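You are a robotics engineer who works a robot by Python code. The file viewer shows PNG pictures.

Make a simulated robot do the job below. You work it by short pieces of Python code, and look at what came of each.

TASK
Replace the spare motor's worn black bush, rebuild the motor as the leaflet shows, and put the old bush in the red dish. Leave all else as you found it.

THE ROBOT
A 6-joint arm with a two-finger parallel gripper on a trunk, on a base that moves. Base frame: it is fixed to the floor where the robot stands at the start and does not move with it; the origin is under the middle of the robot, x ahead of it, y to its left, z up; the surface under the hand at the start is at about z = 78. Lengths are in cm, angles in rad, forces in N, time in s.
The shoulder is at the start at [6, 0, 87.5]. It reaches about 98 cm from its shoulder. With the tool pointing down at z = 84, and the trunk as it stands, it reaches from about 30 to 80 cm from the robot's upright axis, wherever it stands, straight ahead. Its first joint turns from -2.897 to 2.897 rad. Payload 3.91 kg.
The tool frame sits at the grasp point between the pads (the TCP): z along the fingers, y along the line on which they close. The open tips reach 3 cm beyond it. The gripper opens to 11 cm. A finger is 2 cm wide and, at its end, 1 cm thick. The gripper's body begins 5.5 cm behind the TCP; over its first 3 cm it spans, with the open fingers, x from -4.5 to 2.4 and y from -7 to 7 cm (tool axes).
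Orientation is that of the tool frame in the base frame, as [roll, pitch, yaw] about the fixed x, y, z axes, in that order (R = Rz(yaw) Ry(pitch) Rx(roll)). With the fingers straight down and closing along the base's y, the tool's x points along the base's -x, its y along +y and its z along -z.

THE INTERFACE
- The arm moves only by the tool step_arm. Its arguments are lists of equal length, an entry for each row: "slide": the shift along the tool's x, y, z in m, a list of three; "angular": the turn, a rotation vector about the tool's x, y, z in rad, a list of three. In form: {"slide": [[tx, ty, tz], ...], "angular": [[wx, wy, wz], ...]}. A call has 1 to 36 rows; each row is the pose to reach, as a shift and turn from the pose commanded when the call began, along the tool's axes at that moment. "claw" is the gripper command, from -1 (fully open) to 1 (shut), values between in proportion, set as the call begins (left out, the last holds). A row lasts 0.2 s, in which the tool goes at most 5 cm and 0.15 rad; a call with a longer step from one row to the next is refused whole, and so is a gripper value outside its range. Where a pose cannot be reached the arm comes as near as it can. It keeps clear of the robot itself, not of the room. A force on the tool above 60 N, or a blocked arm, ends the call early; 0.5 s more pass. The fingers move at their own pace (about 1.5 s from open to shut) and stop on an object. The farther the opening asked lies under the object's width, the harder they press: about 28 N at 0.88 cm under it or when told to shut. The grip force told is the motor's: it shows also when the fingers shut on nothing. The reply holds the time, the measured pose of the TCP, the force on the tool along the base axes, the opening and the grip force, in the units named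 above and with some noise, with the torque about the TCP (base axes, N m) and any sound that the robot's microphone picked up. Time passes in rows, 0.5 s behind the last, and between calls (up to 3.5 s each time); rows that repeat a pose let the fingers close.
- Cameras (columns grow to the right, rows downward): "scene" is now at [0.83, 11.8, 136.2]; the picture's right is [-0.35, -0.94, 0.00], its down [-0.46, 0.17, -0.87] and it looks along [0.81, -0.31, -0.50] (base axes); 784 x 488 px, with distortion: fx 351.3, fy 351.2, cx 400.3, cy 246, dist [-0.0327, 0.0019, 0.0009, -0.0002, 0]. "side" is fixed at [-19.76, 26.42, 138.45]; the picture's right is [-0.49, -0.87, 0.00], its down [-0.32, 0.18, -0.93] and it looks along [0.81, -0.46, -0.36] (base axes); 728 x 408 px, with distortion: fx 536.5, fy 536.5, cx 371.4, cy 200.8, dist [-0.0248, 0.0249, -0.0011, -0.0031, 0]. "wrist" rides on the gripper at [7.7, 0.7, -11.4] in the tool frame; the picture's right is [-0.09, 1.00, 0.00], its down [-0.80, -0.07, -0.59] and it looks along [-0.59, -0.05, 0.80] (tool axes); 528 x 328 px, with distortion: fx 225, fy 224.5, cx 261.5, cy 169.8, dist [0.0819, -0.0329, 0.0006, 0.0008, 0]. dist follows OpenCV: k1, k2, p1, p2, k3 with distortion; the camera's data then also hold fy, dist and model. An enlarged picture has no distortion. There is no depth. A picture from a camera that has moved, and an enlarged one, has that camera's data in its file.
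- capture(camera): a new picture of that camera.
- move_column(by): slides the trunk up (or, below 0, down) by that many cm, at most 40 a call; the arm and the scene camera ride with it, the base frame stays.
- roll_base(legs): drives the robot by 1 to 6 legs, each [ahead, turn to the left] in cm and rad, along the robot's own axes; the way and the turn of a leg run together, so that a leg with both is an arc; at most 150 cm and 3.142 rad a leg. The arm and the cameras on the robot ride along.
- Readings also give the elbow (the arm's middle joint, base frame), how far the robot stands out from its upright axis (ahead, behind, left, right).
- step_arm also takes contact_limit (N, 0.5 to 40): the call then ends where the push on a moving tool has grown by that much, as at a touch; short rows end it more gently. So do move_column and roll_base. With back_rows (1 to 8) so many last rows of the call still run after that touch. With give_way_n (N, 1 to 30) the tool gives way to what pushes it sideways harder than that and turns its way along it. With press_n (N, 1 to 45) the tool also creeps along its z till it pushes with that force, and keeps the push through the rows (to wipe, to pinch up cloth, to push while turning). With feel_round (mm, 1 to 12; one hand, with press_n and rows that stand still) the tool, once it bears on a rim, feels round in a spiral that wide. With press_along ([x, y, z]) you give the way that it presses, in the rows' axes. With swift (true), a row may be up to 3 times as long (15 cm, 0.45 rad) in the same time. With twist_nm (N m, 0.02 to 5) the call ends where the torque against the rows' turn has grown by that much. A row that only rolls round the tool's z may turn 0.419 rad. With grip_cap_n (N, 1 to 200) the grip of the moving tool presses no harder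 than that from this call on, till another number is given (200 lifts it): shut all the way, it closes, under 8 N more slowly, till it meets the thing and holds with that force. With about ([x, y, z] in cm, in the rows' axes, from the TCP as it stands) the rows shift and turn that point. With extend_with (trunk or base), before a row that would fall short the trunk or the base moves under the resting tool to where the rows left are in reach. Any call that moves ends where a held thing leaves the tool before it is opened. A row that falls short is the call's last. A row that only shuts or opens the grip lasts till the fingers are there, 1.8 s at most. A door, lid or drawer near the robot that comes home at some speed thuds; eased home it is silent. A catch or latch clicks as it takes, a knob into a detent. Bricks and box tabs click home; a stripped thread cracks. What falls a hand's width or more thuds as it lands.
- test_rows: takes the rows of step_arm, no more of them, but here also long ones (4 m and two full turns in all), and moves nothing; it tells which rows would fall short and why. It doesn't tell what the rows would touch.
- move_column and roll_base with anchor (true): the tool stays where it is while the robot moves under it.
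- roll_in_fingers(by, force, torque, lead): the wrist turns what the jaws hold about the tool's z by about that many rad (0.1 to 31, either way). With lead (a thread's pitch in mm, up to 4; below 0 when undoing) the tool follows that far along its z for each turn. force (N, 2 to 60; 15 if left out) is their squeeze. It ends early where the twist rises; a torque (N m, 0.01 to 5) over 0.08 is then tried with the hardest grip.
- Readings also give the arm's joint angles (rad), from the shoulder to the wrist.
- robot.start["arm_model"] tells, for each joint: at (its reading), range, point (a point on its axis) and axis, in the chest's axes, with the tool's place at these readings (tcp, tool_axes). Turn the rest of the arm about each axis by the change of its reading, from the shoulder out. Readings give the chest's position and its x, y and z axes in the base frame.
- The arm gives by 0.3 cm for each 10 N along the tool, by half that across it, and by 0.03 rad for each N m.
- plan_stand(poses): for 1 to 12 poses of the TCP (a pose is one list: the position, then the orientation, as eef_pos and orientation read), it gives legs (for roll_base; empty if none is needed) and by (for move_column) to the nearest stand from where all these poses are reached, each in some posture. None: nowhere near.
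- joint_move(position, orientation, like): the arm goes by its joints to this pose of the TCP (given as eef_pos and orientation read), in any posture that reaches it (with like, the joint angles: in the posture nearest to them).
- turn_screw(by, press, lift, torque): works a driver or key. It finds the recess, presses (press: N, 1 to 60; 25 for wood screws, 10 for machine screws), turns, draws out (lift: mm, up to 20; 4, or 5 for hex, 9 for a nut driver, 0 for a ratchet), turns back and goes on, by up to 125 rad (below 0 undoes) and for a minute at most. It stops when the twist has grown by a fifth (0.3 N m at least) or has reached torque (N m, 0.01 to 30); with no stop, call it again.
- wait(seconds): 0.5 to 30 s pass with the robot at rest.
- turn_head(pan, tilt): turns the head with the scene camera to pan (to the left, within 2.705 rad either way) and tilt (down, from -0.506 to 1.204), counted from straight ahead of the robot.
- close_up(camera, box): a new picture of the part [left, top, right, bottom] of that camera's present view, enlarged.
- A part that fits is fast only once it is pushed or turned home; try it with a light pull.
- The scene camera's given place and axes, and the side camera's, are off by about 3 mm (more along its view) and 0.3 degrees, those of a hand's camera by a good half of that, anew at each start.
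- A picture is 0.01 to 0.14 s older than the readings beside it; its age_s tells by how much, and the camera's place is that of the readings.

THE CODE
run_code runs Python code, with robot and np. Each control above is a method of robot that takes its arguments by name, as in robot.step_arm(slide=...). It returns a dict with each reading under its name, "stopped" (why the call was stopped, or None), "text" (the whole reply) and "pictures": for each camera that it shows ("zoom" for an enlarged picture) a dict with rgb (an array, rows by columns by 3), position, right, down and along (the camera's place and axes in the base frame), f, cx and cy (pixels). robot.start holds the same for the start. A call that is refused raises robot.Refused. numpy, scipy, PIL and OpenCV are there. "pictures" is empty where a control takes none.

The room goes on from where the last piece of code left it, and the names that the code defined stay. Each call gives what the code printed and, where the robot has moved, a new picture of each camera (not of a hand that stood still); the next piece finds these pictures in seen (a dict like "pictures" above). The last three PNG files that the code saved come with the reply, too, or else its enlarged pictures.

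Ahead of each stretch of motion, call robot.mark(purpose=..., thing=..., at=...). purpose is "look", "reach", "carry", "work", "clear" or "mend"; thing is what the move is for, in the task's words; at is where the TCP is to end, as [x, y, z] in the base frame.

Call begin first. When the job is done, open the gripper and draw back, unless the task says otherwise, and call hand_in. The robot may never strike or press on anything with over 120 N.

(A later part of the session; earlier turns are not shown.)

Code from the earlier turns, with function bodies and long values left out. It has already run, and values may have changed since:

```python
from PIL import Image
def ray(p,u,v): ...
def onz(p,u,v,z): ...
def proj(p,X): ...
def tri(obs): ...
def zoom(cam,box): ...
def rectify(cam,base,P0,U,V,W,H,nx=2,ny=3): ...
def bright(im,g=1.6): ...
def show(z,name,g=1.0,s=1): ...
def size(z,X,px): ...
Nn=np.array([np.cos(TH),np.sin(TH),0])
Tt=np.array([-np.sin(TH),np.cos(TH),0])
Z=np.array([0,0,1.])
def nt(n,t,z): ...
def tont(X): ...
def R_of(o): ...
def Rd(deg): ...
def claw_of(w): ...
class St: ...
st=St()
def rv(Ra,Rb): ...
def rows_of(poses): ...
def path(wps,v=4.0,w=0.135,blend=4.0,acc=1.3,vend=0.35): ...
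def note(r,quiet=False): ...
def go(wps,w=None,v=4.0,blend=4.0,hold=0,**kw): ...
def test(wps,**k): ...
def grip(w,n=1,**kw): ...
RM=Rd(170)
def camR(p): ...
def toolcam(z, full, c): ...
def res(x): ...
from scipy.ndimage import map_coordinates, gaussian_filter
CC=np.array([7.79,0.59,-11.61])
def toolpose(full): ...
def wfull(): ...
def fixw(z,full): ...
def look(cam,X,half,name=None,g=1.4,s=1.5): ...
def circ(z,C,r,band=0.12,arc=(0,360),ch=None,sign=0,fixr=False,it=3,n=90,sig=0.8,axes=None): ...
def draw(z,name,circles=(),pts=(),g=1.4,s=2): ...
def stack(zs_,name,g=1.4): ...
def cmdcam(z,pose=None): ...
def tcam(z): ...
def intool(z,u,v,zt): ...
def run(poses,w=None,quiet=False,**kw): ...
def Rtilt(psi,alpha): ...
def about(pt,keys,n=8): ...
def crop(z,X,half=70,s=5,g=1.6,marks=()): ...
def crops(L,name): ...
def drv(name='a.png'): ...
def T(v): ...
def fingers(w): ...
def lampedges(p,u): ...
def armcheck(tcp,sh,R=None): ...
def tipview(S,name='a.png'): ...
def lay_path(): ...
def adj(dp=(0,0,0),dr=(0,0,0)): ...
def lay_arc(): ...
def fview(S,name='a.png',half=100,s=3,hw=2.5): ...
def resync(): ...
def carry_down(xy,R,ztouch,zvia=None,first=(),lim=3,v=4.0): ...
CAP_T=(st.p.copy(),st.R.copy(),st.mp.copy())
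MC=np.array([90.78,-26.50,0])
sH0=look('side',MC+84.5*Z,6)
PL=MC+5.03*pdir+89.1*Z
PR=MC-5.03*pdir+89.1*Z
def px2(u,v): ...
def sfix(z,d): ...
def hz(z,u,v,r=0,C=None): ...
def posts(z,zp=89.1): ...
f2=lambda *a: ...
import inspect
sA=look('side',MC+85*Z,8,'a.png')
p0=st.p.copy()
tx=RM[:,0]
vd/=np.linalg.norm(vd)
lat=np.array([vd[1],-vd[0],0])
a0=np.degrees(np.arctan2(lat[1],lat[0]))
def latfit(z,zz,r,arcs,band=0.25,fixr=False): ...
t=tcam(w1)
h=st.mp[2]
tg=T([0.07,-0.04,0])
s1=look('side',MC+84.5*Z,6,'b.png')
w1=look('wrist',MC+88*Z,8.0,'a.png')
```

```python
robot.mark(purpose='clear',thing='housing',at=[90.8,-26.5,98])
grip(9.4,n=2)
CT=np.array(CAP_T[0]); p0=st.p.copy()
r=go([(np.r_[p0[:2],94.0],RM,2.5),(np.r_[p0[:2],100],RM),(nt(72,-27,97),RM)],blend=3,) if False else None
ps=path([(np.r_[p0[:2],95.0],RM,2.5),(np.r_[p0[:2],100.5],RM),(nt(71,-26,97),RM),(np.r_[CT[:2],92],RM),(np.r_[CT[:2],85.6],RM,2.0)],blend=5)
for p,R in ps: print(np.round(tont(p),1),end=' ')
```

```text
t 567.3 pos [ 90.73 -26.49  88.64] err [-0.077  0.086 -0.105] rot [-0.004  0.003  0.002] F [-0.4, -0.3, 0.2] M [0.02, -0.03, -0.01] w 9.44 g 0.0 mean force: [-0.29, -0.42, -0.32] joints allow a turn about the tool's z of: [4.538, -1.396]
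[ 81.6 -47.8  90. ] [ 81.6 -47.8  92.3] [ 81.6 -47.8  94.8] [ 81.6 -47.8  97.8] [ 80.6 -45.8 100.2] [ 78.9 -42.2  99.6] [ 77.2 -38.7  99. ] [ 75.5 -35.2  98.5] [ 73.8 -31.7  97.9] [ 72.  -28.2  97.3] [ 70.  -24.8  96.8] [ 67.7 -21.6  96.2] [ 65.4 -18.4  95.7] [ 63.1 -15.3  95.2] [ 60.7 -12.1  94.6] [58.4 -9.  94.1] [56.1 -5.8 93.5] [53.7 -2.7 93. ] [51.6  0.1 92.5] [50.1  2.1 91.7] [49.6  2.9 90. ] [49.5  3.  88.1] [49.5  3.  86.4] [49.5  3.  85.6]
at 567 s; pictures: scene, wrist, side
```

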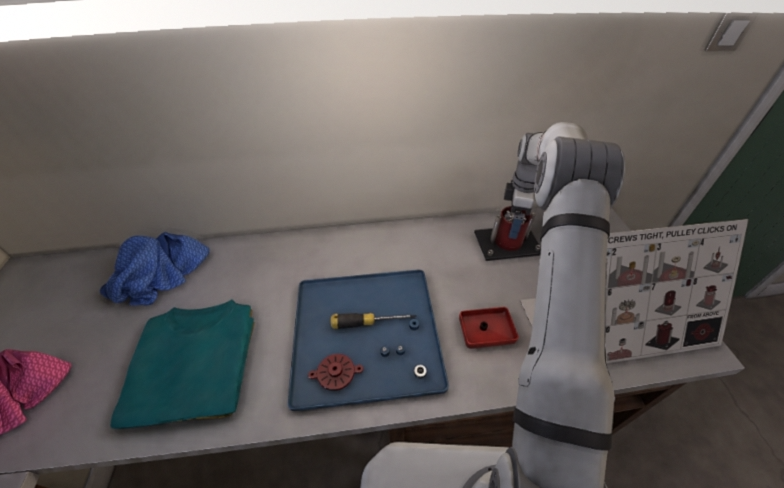

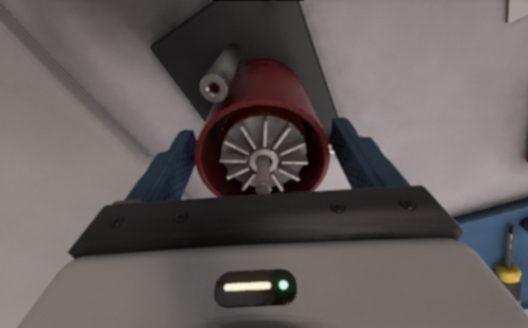

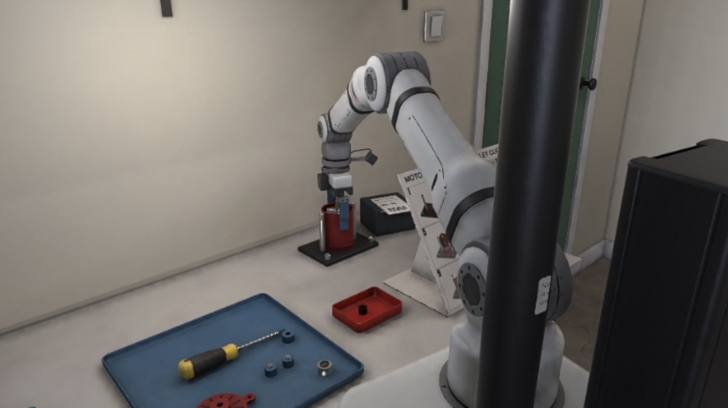

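```python
robot.mark(purpose='reach',thing='cap',at=list(CT))
r=run(ps)
w1=look('wrist',np.r_[CT[:2],80],7.5); t=tcam(w1)
dz=st.mp[2]-82.68
print(circ(t,[0,0,2.1+dz],1.5,band=0.3)); print(circ(t,[0,0,2.1+dz],0.45,band=0.2)); draw(t,'a.png',s=2)
s1=look('side',MC+87*Z,4,'b.png')
```

```text
t 572.5 pos [47.17 14.96 85.34] err [-0.124  0.043 -0.26 ] rot [-0.004  0.003  0.002] F [-0.1, 0.9, -0.9] M [0.04, 0.0, -0.01] w 9.44 g 0.0 joints allow a turn about the tool's z of: [3.491, -2.443]
(array([0.236, 0.035, 4.76 ]), 1.461, 0.0175)
(array([0.14 , 0.024, 4.76 ]), 0.525, 0.0183)
at 573 s; pictures: scene, wrist, side, a.png, b.png
```

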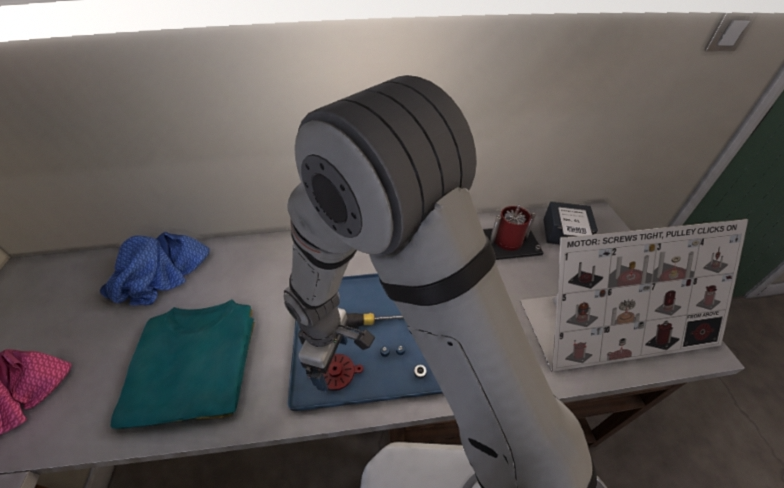

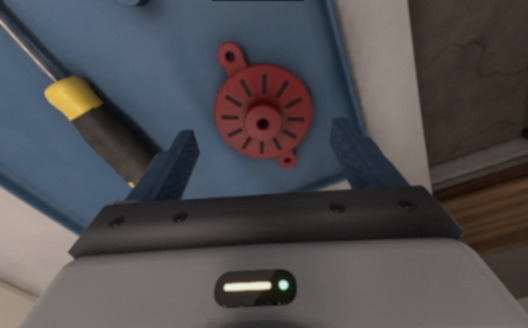

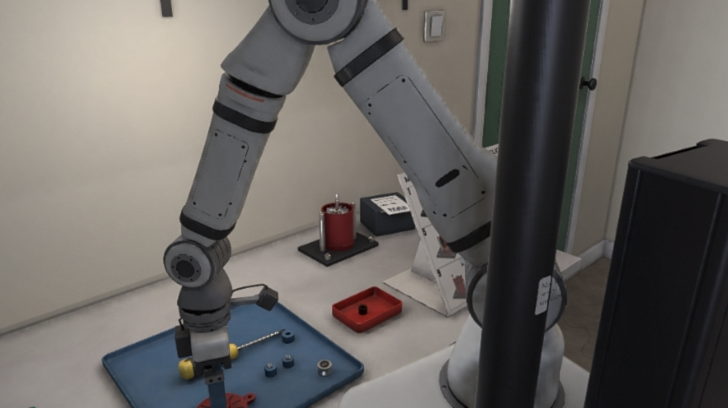

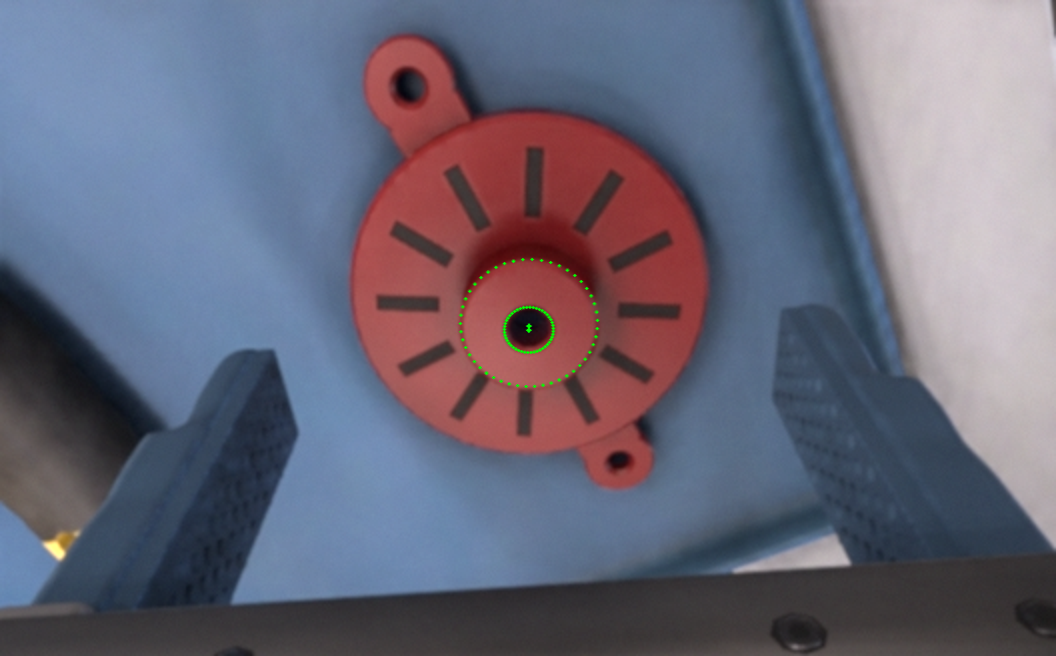

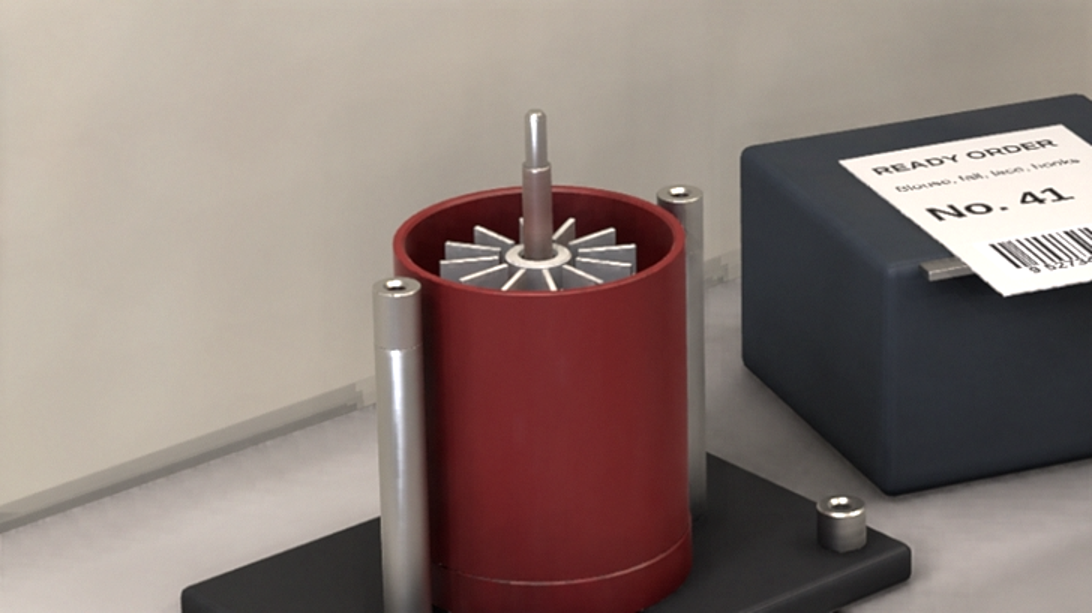

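```python
tg=T([0.15,0.03,2.66])
r=go([(tg,RM,0.7)],w=4.4,contact_limit=4)
r=grip(0,n=2)
w1=look('wrist',np.r_[CT[:2],80],7.5); t=tcam(w1)
print(circ(t,[0,0,2.1],1.5,band=0.25)); print(circ(t,[0,0,2.1],0.52,band=0.2))
print(circ(t,[0,0,3.25],4.0,band=0.25,arc=[(-70,-40),(-10,75)]))
e1=circ(t,[4.6,-2.0,3.45],0.36,band=0.3); print(e1)
e2=circ(t,[-4.6,2.0,3.45],0.36,band=0.3); print(e2)
draw(t,'a.png',s=2)
```

```text
t 574.0 pos [47.19 14.91 82.8 ] err [-0.049  0.136 -0.14 ] rot [-0.004  0.003  0.002] F [-0.8, 0.2, 0.0] M [0.01, -0.02, 0.02] w 4.4 g 0.0 joints allow a turn about the tool's z of: [3.491, -2.443]
t 574.9 pos [47.16 14.79 82.74] err [-0.079  0.016 -0.2  ] rot [-0.004  0.     0.002] F [-0.8, 0.0, 0.5] M [0.02, -0.04, -0.01] w 2.92 g 28.1 mean force: [-0.16, 0.55, 0.24] joints allow a turn about the tool's z of: [3.491, -2.443]
(array([ 0.13 , -0.022,  2.1  ]), 1.462, 0.024)
(array([ 0.02 , -0.028,  2.1  ]), 0.535, 0.0124)
(array([ 0.12 , -0.005,  3.25 ]), 3.991, 0.0053)
(array([ 4.775, -1.932,  3.45 ]), 0.309, 0.0128)
(array([-4.596,  1.807,  3.45 ]), 0.086, 0.0204)
at 575 s; pictures: scene, wrist, side, a.png
```

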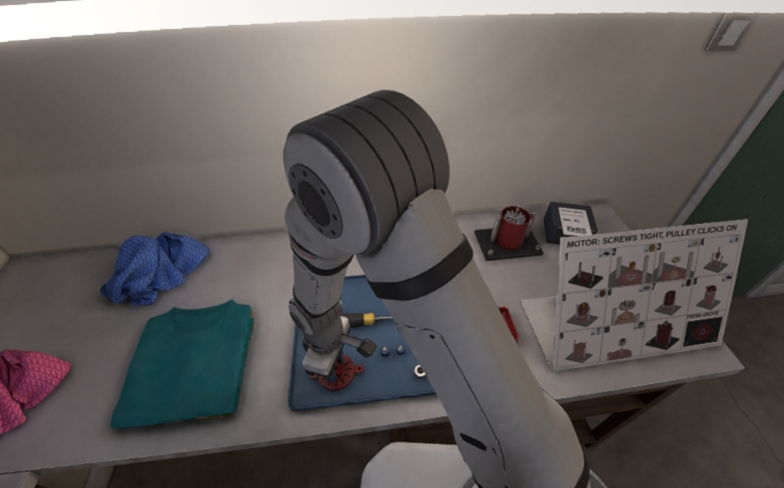

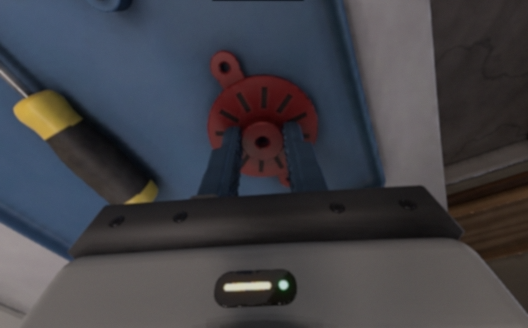

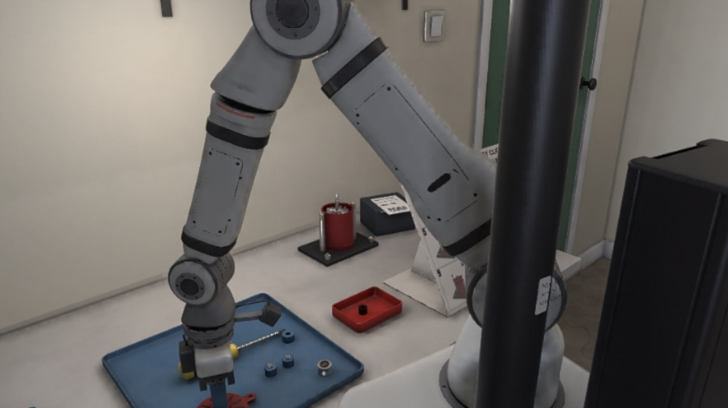

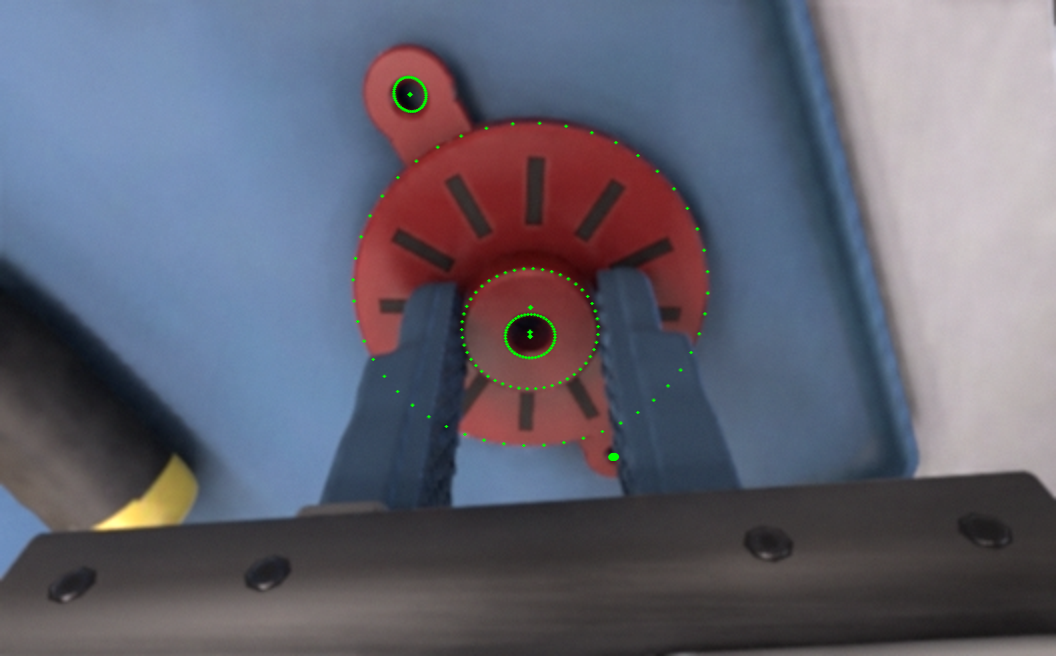

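```python
robot.mark(purpose='carry',thing='cap',at=[90.8,-26.4,93.1])
p0=st.p.copy(); H=MC-RM@np.array([0.10,0,0])
r=go([(p0+3*Z,RM,2.0),(np.r_[p0[:2],91],RM),(nt(72,-28,99.5),RM),(H+101*Z,RM),(H+97.9*Z,RM,1.5)],blend=5)
w1=look('wrist',MC+91*Z,8.0); s1=look('side',MC+90.5*Z,5.0)
t=tcam(w1); h=st.mp[2]
print('cap',circ(t,[0.1,0,3.25],4.0,band=0.25,arc=[(-70,-40),(-10,75)]))
print('ear',circ(t,[4.75,-1.93,3.45],0.31,band=0.2))
print('post',circ(t,[4.7,-2.0,h-89.1],0.65,band=0.3))
print('hous',circ(t,[0.1,0,h-89.1],4.0,band=0.25,arc=[(-60,-40),(-10,60)],fixr=True))
draw(t,'a.png',s=2)
print('cap',latfit(s1,h-3.3,4.0,[(-180,0)],band=0.3))
print('hous',latfit(s1,89.1,4.0,[(-190,10)],band=0.3))
draw(s1,'b.png',s=1.8)
```

```text
t 579.9 pos [ 90.89 -26.24  97.99] err [0.093 0.162 0.09 ] rot [-0.004  0.003  0.002] F [-0.2, 0.1, -1.5] M [-0.01, 0.03, 0.02] w 2.92 g 28.0 joints allow a turn about the tool's z of: [4.538, -1.396]
cap (array([0.164, 0.   , 3.25 ]), 3.949, 0.0131)
ear (array([ 4.782, -1.928,  3.45 ]), 0.313, 0.019)
post (array([ 4.971, -2.019,  8.89 ]), 0.656, 0.0149)
hous (array([ 0.052, -0.238,  8.89 ]), 4.0, 0.0354)
cap (np.float64(-0.043), np.float64(-0.852), 3.669, 0.0418)
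hous (np.float64(-0.102), np.float64(0.096), 3.944, 0.0592)
at 580 s; pictures: scene, wrist, side, a.png, b.png
```

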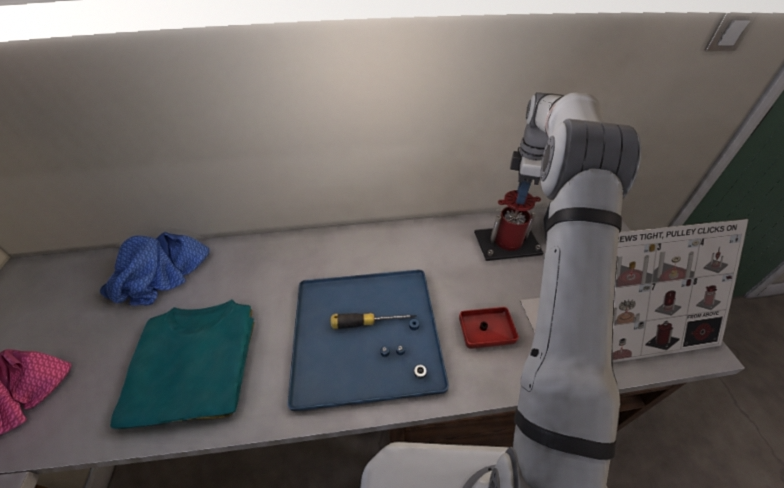

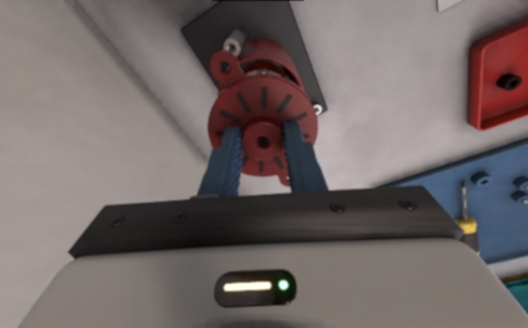

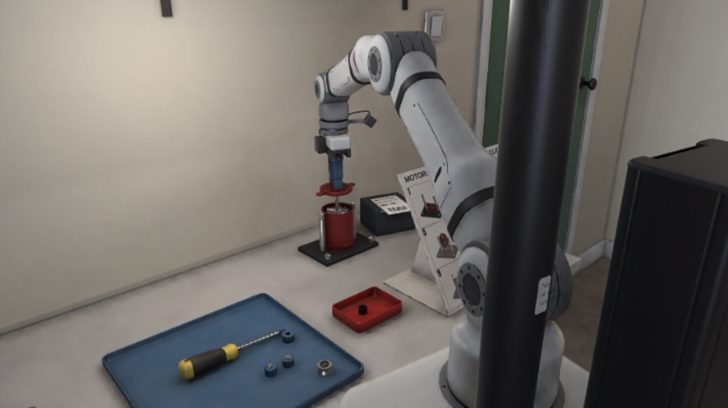

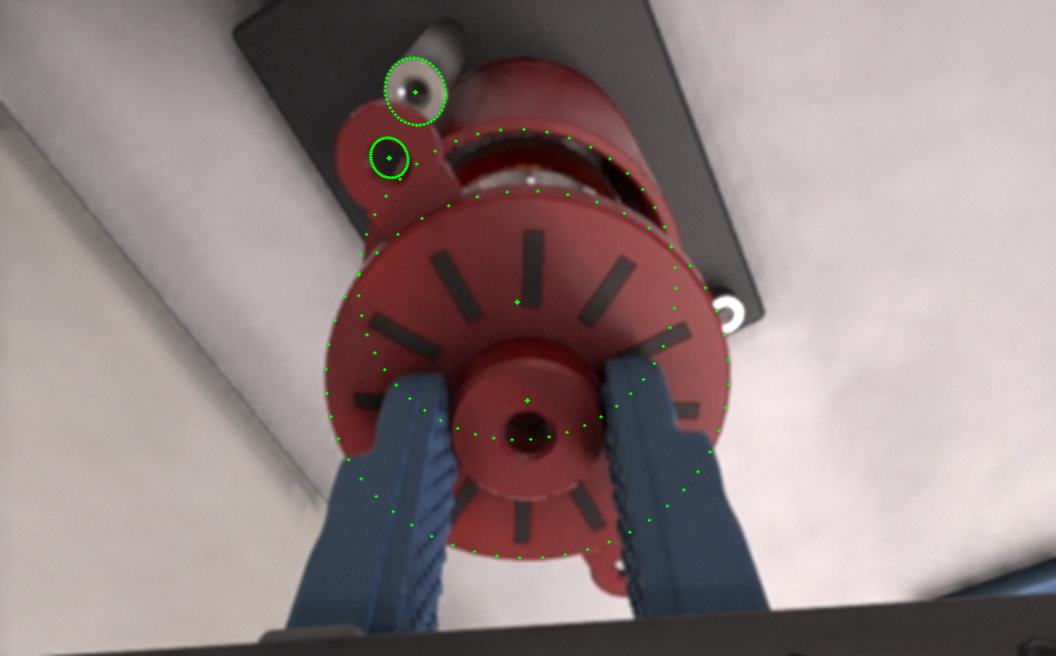

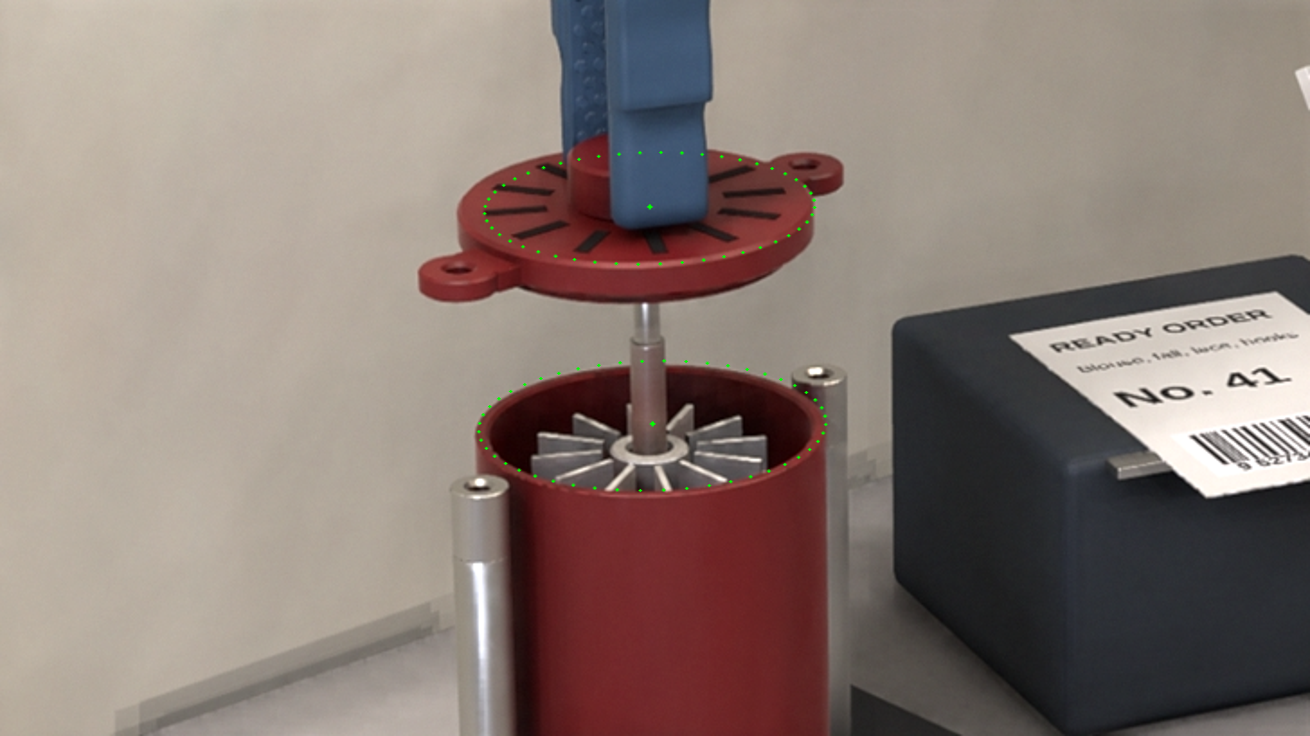

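```python
RC=Rd(170.7)
tg=T([0.24,-0.03,0])
r=go([(np.r_[tg[:2],97.5],RC,0.4),(np.r_[tg[:2],93.85],RC,0.35)],contact_limit=4,blend=0.2)
w1=look('wrist',MC+90*Z,8.0); s1=look('side',MC+89*Z,4.0,'b.png',s=1.8)
t=tcam(w1); h=st.mp[2]
print('ear',circ(t,[4.75,-1.93,3.45],0.31,band=0.2))
draw(t,'a.png',s=2)
```

```text
t 582.7 pos [ 90.96 -26.53  93.76] err [ 0.175  0.113 -0.09 ] rot [-0.003 -0.001  0.003] F [0.3, -0.2, -1.5] M [0.02, 0.02, -0.01] w 2.92 g 28.2 joints allow a turn about the tool's z of: [4.538, -1.396]
ear (array([ 4.769, -1.888,  3.45 ]), 0.285, 0.0194)
at 583 s; pictures: scene, wrist, side, b.png, a.png
```

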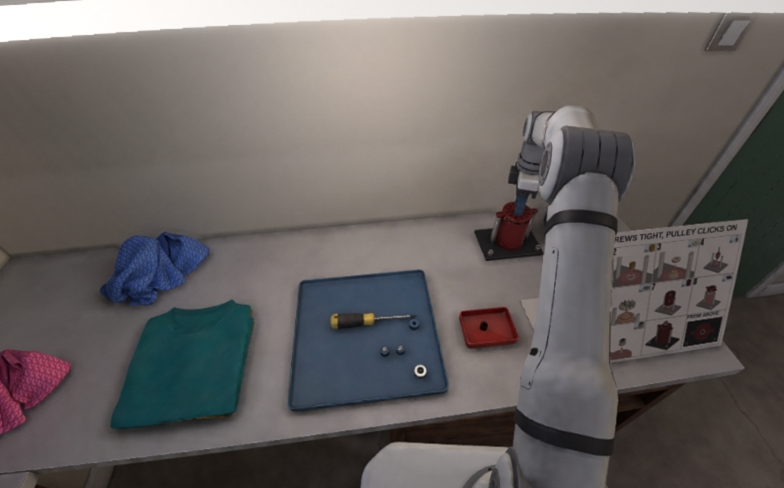

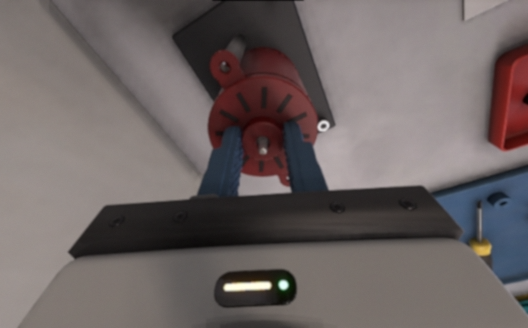

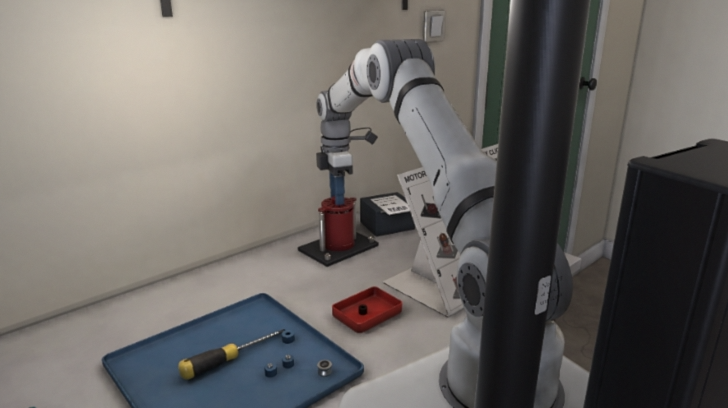

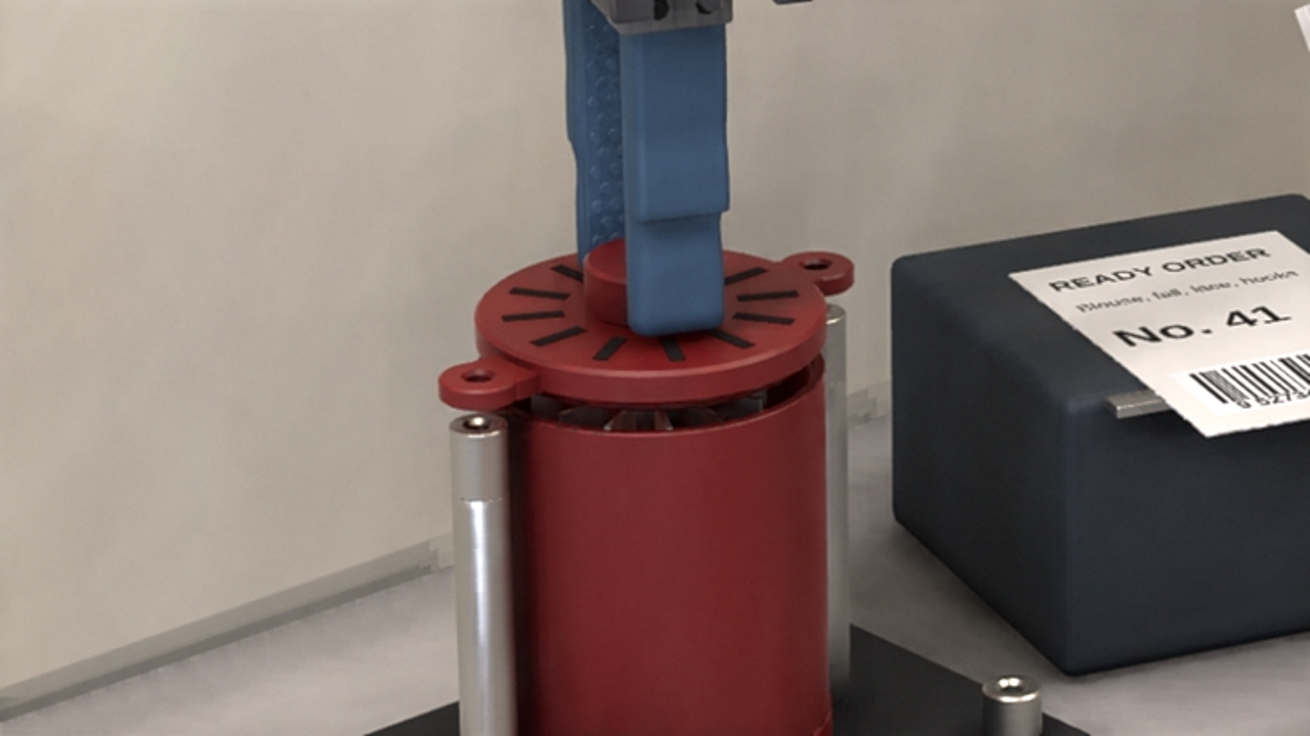

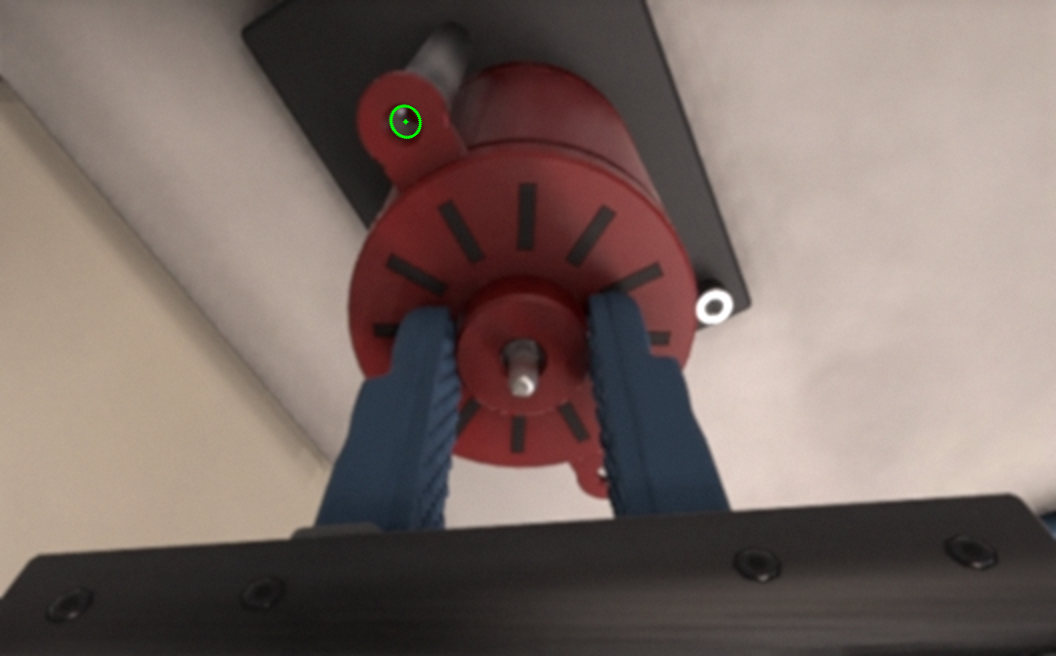

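```python
tg=st.p.copy(); tg[2]=92.5
r=go([(tg,RC,0.18)],contact_limit=6)
w1=look('wrist',PR+0.5*Z,2.5,'a.png'); s1=look('side',MC+89*Z,4.0,'b.png',s=1.8); h1=look('scene',MC+89*Z,4.0,'c.png')
```

```text
t 584.7 pos [ 90.82 -26.65  93.1 ] err [ 0.035 -0.007  0.001] rot [-0.003 -0.001  0.003] F [-0.7, 0.1, -0.7] M [0.04, 0.01, 0.0] w 2.92 g 27.8 joints allow a turn about the tool's z of: [4.538, -1.396] stopped in row 8: the force on the tool changed by as much as was asked; the commanded pose now lies on the row's line, as far along as the tool got
cmd now [ 90.785 -26.643  93.099]
at 585 s; pictures: scene, wrist, side, a.png, b.png, c.png
```

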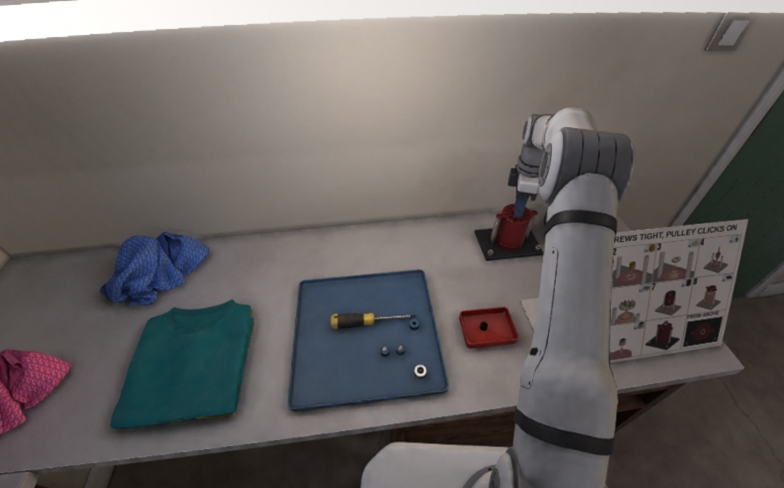

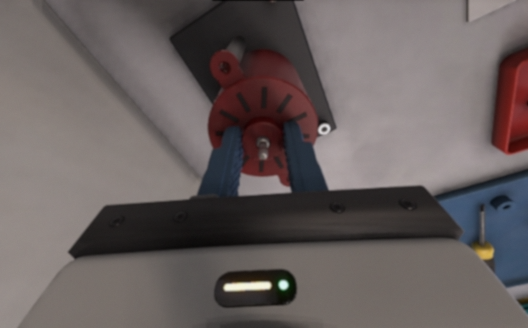

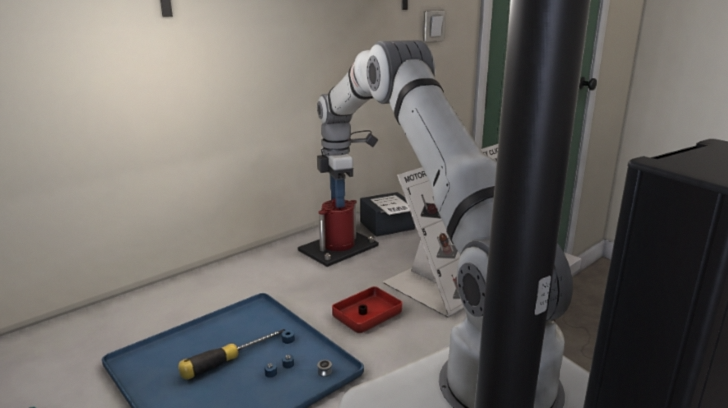

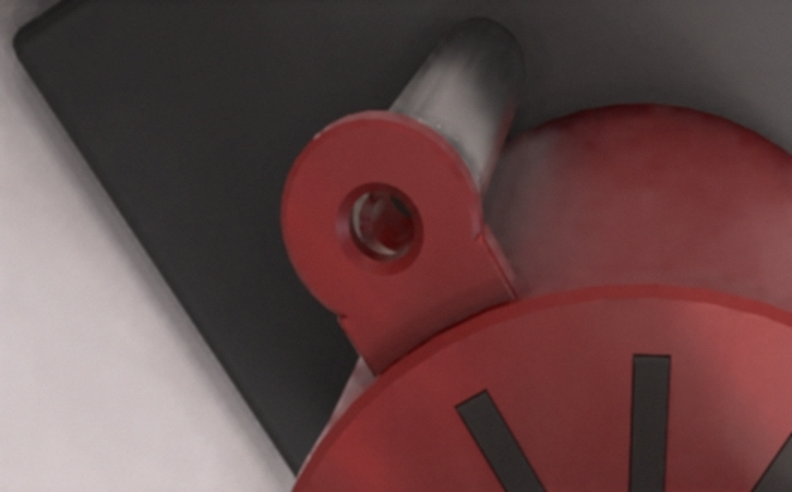

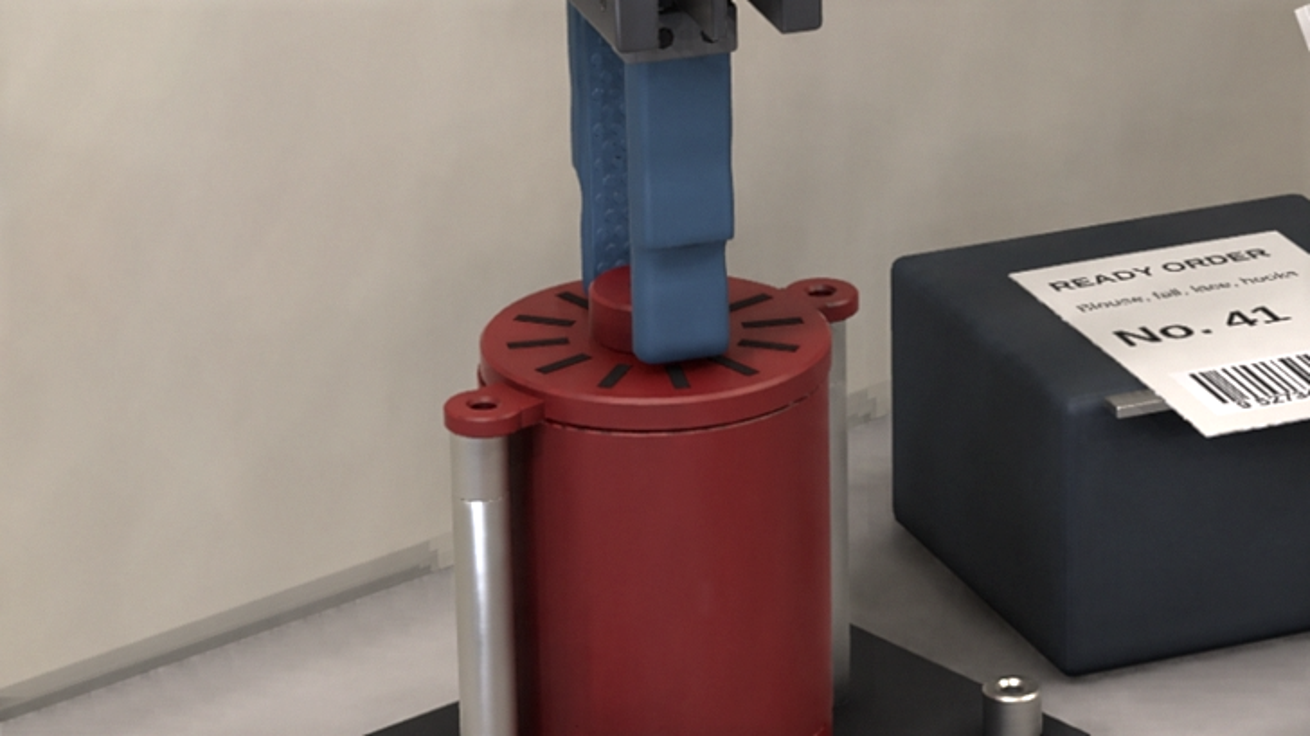

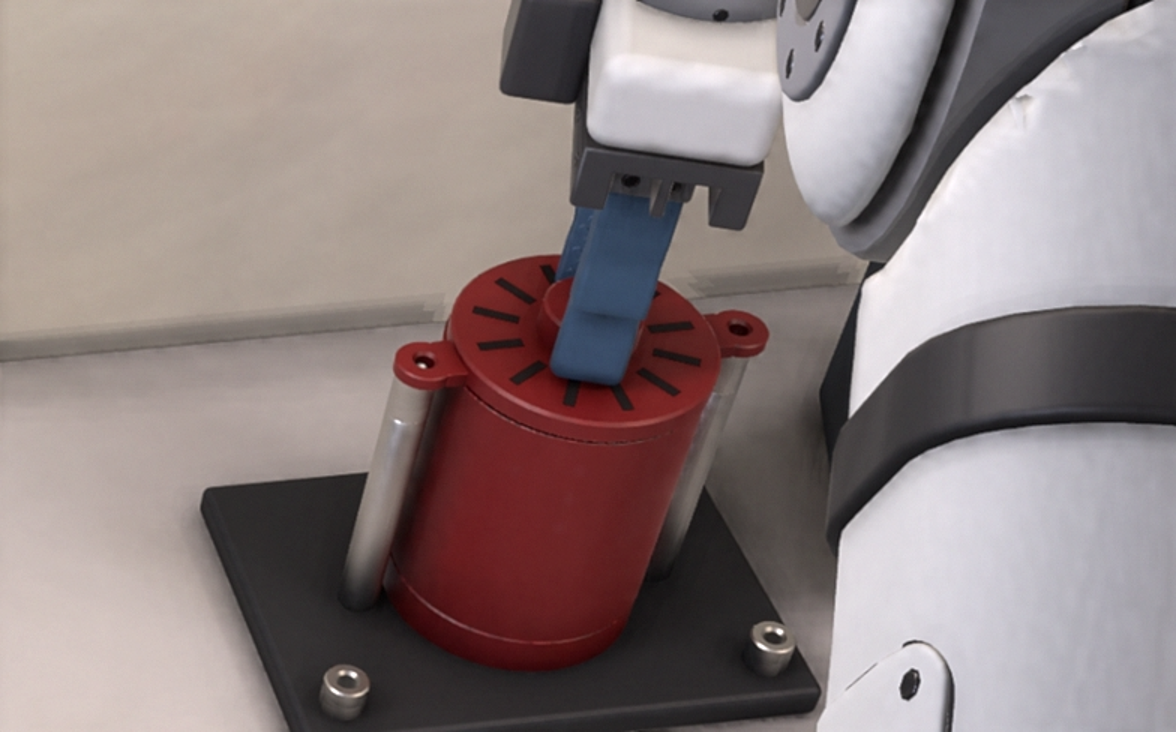

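```python
def latof(z,X,r,band=0.12,**kw):
    C,rr,e=circ(z,X,r,band=band,**kw); return np.round([(C-X)@lat,(C-X)[:2]@vd,rr,e],3)
print(PL,PR)
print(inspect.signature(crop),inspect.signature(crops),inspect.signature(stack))
def rect(z,C,half=1.6,n=400,ax=None):
    e1,e2=ax if ax is not None else (Tt*-1,-Nn)
    g=np.linspace(-half,half,n); X=C+g[None,:,None]*e1+g[:,None,None]*e2; uv=proj(z,X.reshape(-1,3))
    return np.stack([map_coordinates(z['rgb'][...,c].astype(float),[uv[:,1],uv[:,0]],order=3,mode='nearest') for c in range(3)],-1).reshape(n,n,3)
def grid(ims,name,g=1.5,cols=None,cross=True):
    out=[]
    for im in ims:
        im=(255*(np.clip(im,0,255)/255)**(1/g)).astype(np.uint8).copy(); n=im.shape[0]
        if cross: im[n//2,::6]=(0,255,0); im[::6,im.shape[1]//2]=(0,255,0)
        out.append(im)
    cols=cols or len(out); rows=[np.hstack(out[i:i+cols]) for i in range(0,len(out),cols)]
    Image.fromarray(np.vstack(rows)).save(name)
ax=(lat,-Z)
grid([rect(sA,PL,ax=ax),rect(sA,PR,ax=ax),rect(s1,PL,ax=ax),rect(s1,PR,ax=ax)],'a.png',cols=2)
```

```text
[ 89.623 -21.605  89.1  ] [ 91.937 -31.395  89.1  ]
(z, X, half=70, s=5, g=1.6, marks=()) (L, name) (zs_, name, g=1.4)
at 585 s; pictures: a.png
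```

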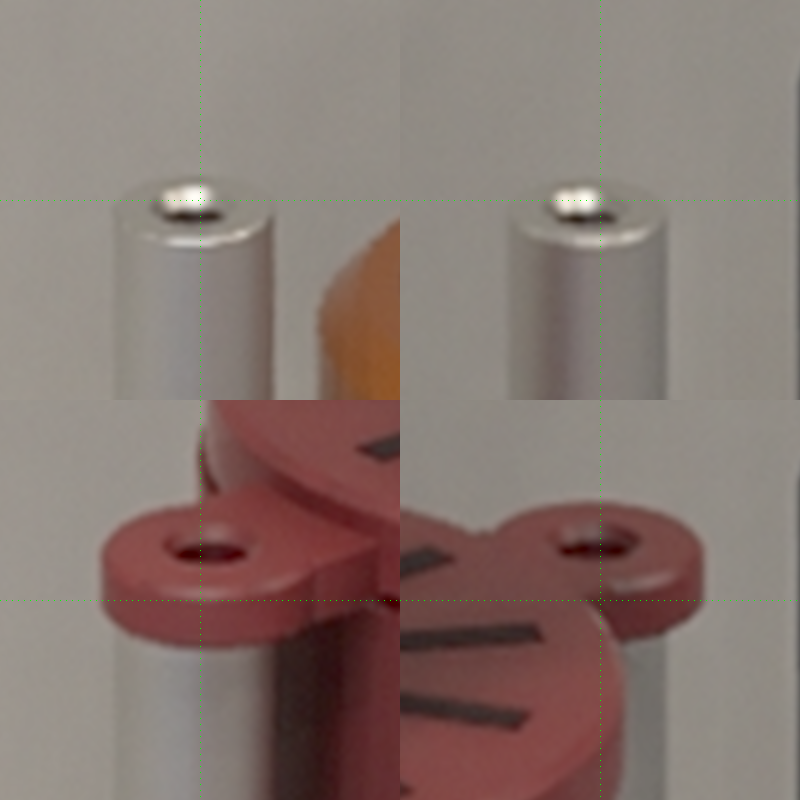

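```python
t=tcam(w1)
ear=circ(t,[4.77,-1.92,3.45],0.85,band=0.15,arc=(-120,70)); hole=circ(t,[4.77,-1.92,3.45],0.35,band=0.08); print(ear,hole)
E=ear[0]; d=E[:2]-CC[:2]; d/=np.linalg.norm(d); l=np.array([d[1],-d[0],0]); print('lateral dir in tool',l)
im=rect(t,E+np.array([0,0,5.0]),half=5,n=500,ax=(l*0.3,np.array([0,0,1.])))
grid([im],'a.png',g=1.8)
draw(t,'b.png',s=1.5)
```

```text
(array([ 4.704, -1.893,  3.45 ]), 0.941, 0.0053) (array([ 4.754, -1.87 ,  3.45 ]), 0.305, 0.0109)
lateral dir in tool [-0.627  0.779  0.   ]
at 585 s; pictures: a.png, b.png
```

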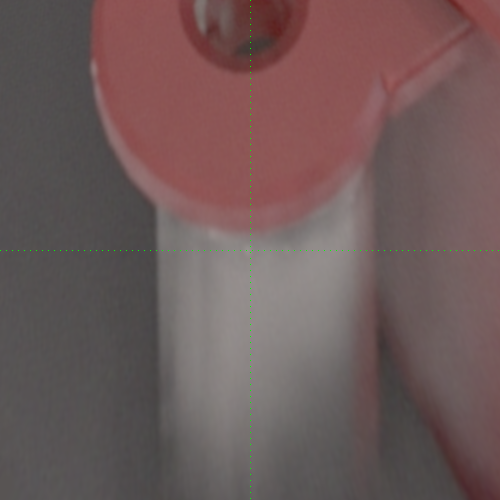

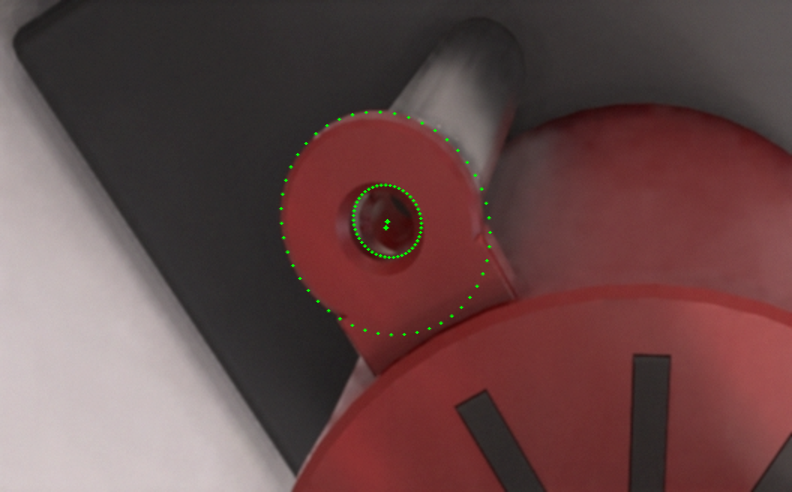

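```python
robot.mark(purpose='work',thing='cap',at=list(T([-0.11,0.07,0])))
RC=Rd(170.3)
r=go([(T([-0.11,0.07,0]),RC,0.1)],hold=1)
def earcheck():
    global w1,s1
    w1=look('wrist',PR+0.5*Z,2.5); s1=look('side',MC+89*Z,4.0)
    t=tcam(w1); E=np.array([4.704,-1.893,3.45])
    grid([rect(s1,PL,ax=ax),rect(s1,PR,ax=ax),rect(t,E+np.array([0,0,3.0]),half=5,n=400,ax=(l*0.32,np.array([0,0,1.])))],'a.png',g=1.7)
earcheck()
```

```text
t 585.6 pos [ 90.76 -26.47  93.17] err [0.026 0.053 0.071] rot [-0.003 -0.001  0.   ] F [0.9, -0.1, 0.2] M [0.08, 0.04, 0.0] w 2.92 g 28.3 joints allow a turn about the tool's z of: [4.538, -1.396]
at 586 s; pictures: scene, wrist, side, a.png
```

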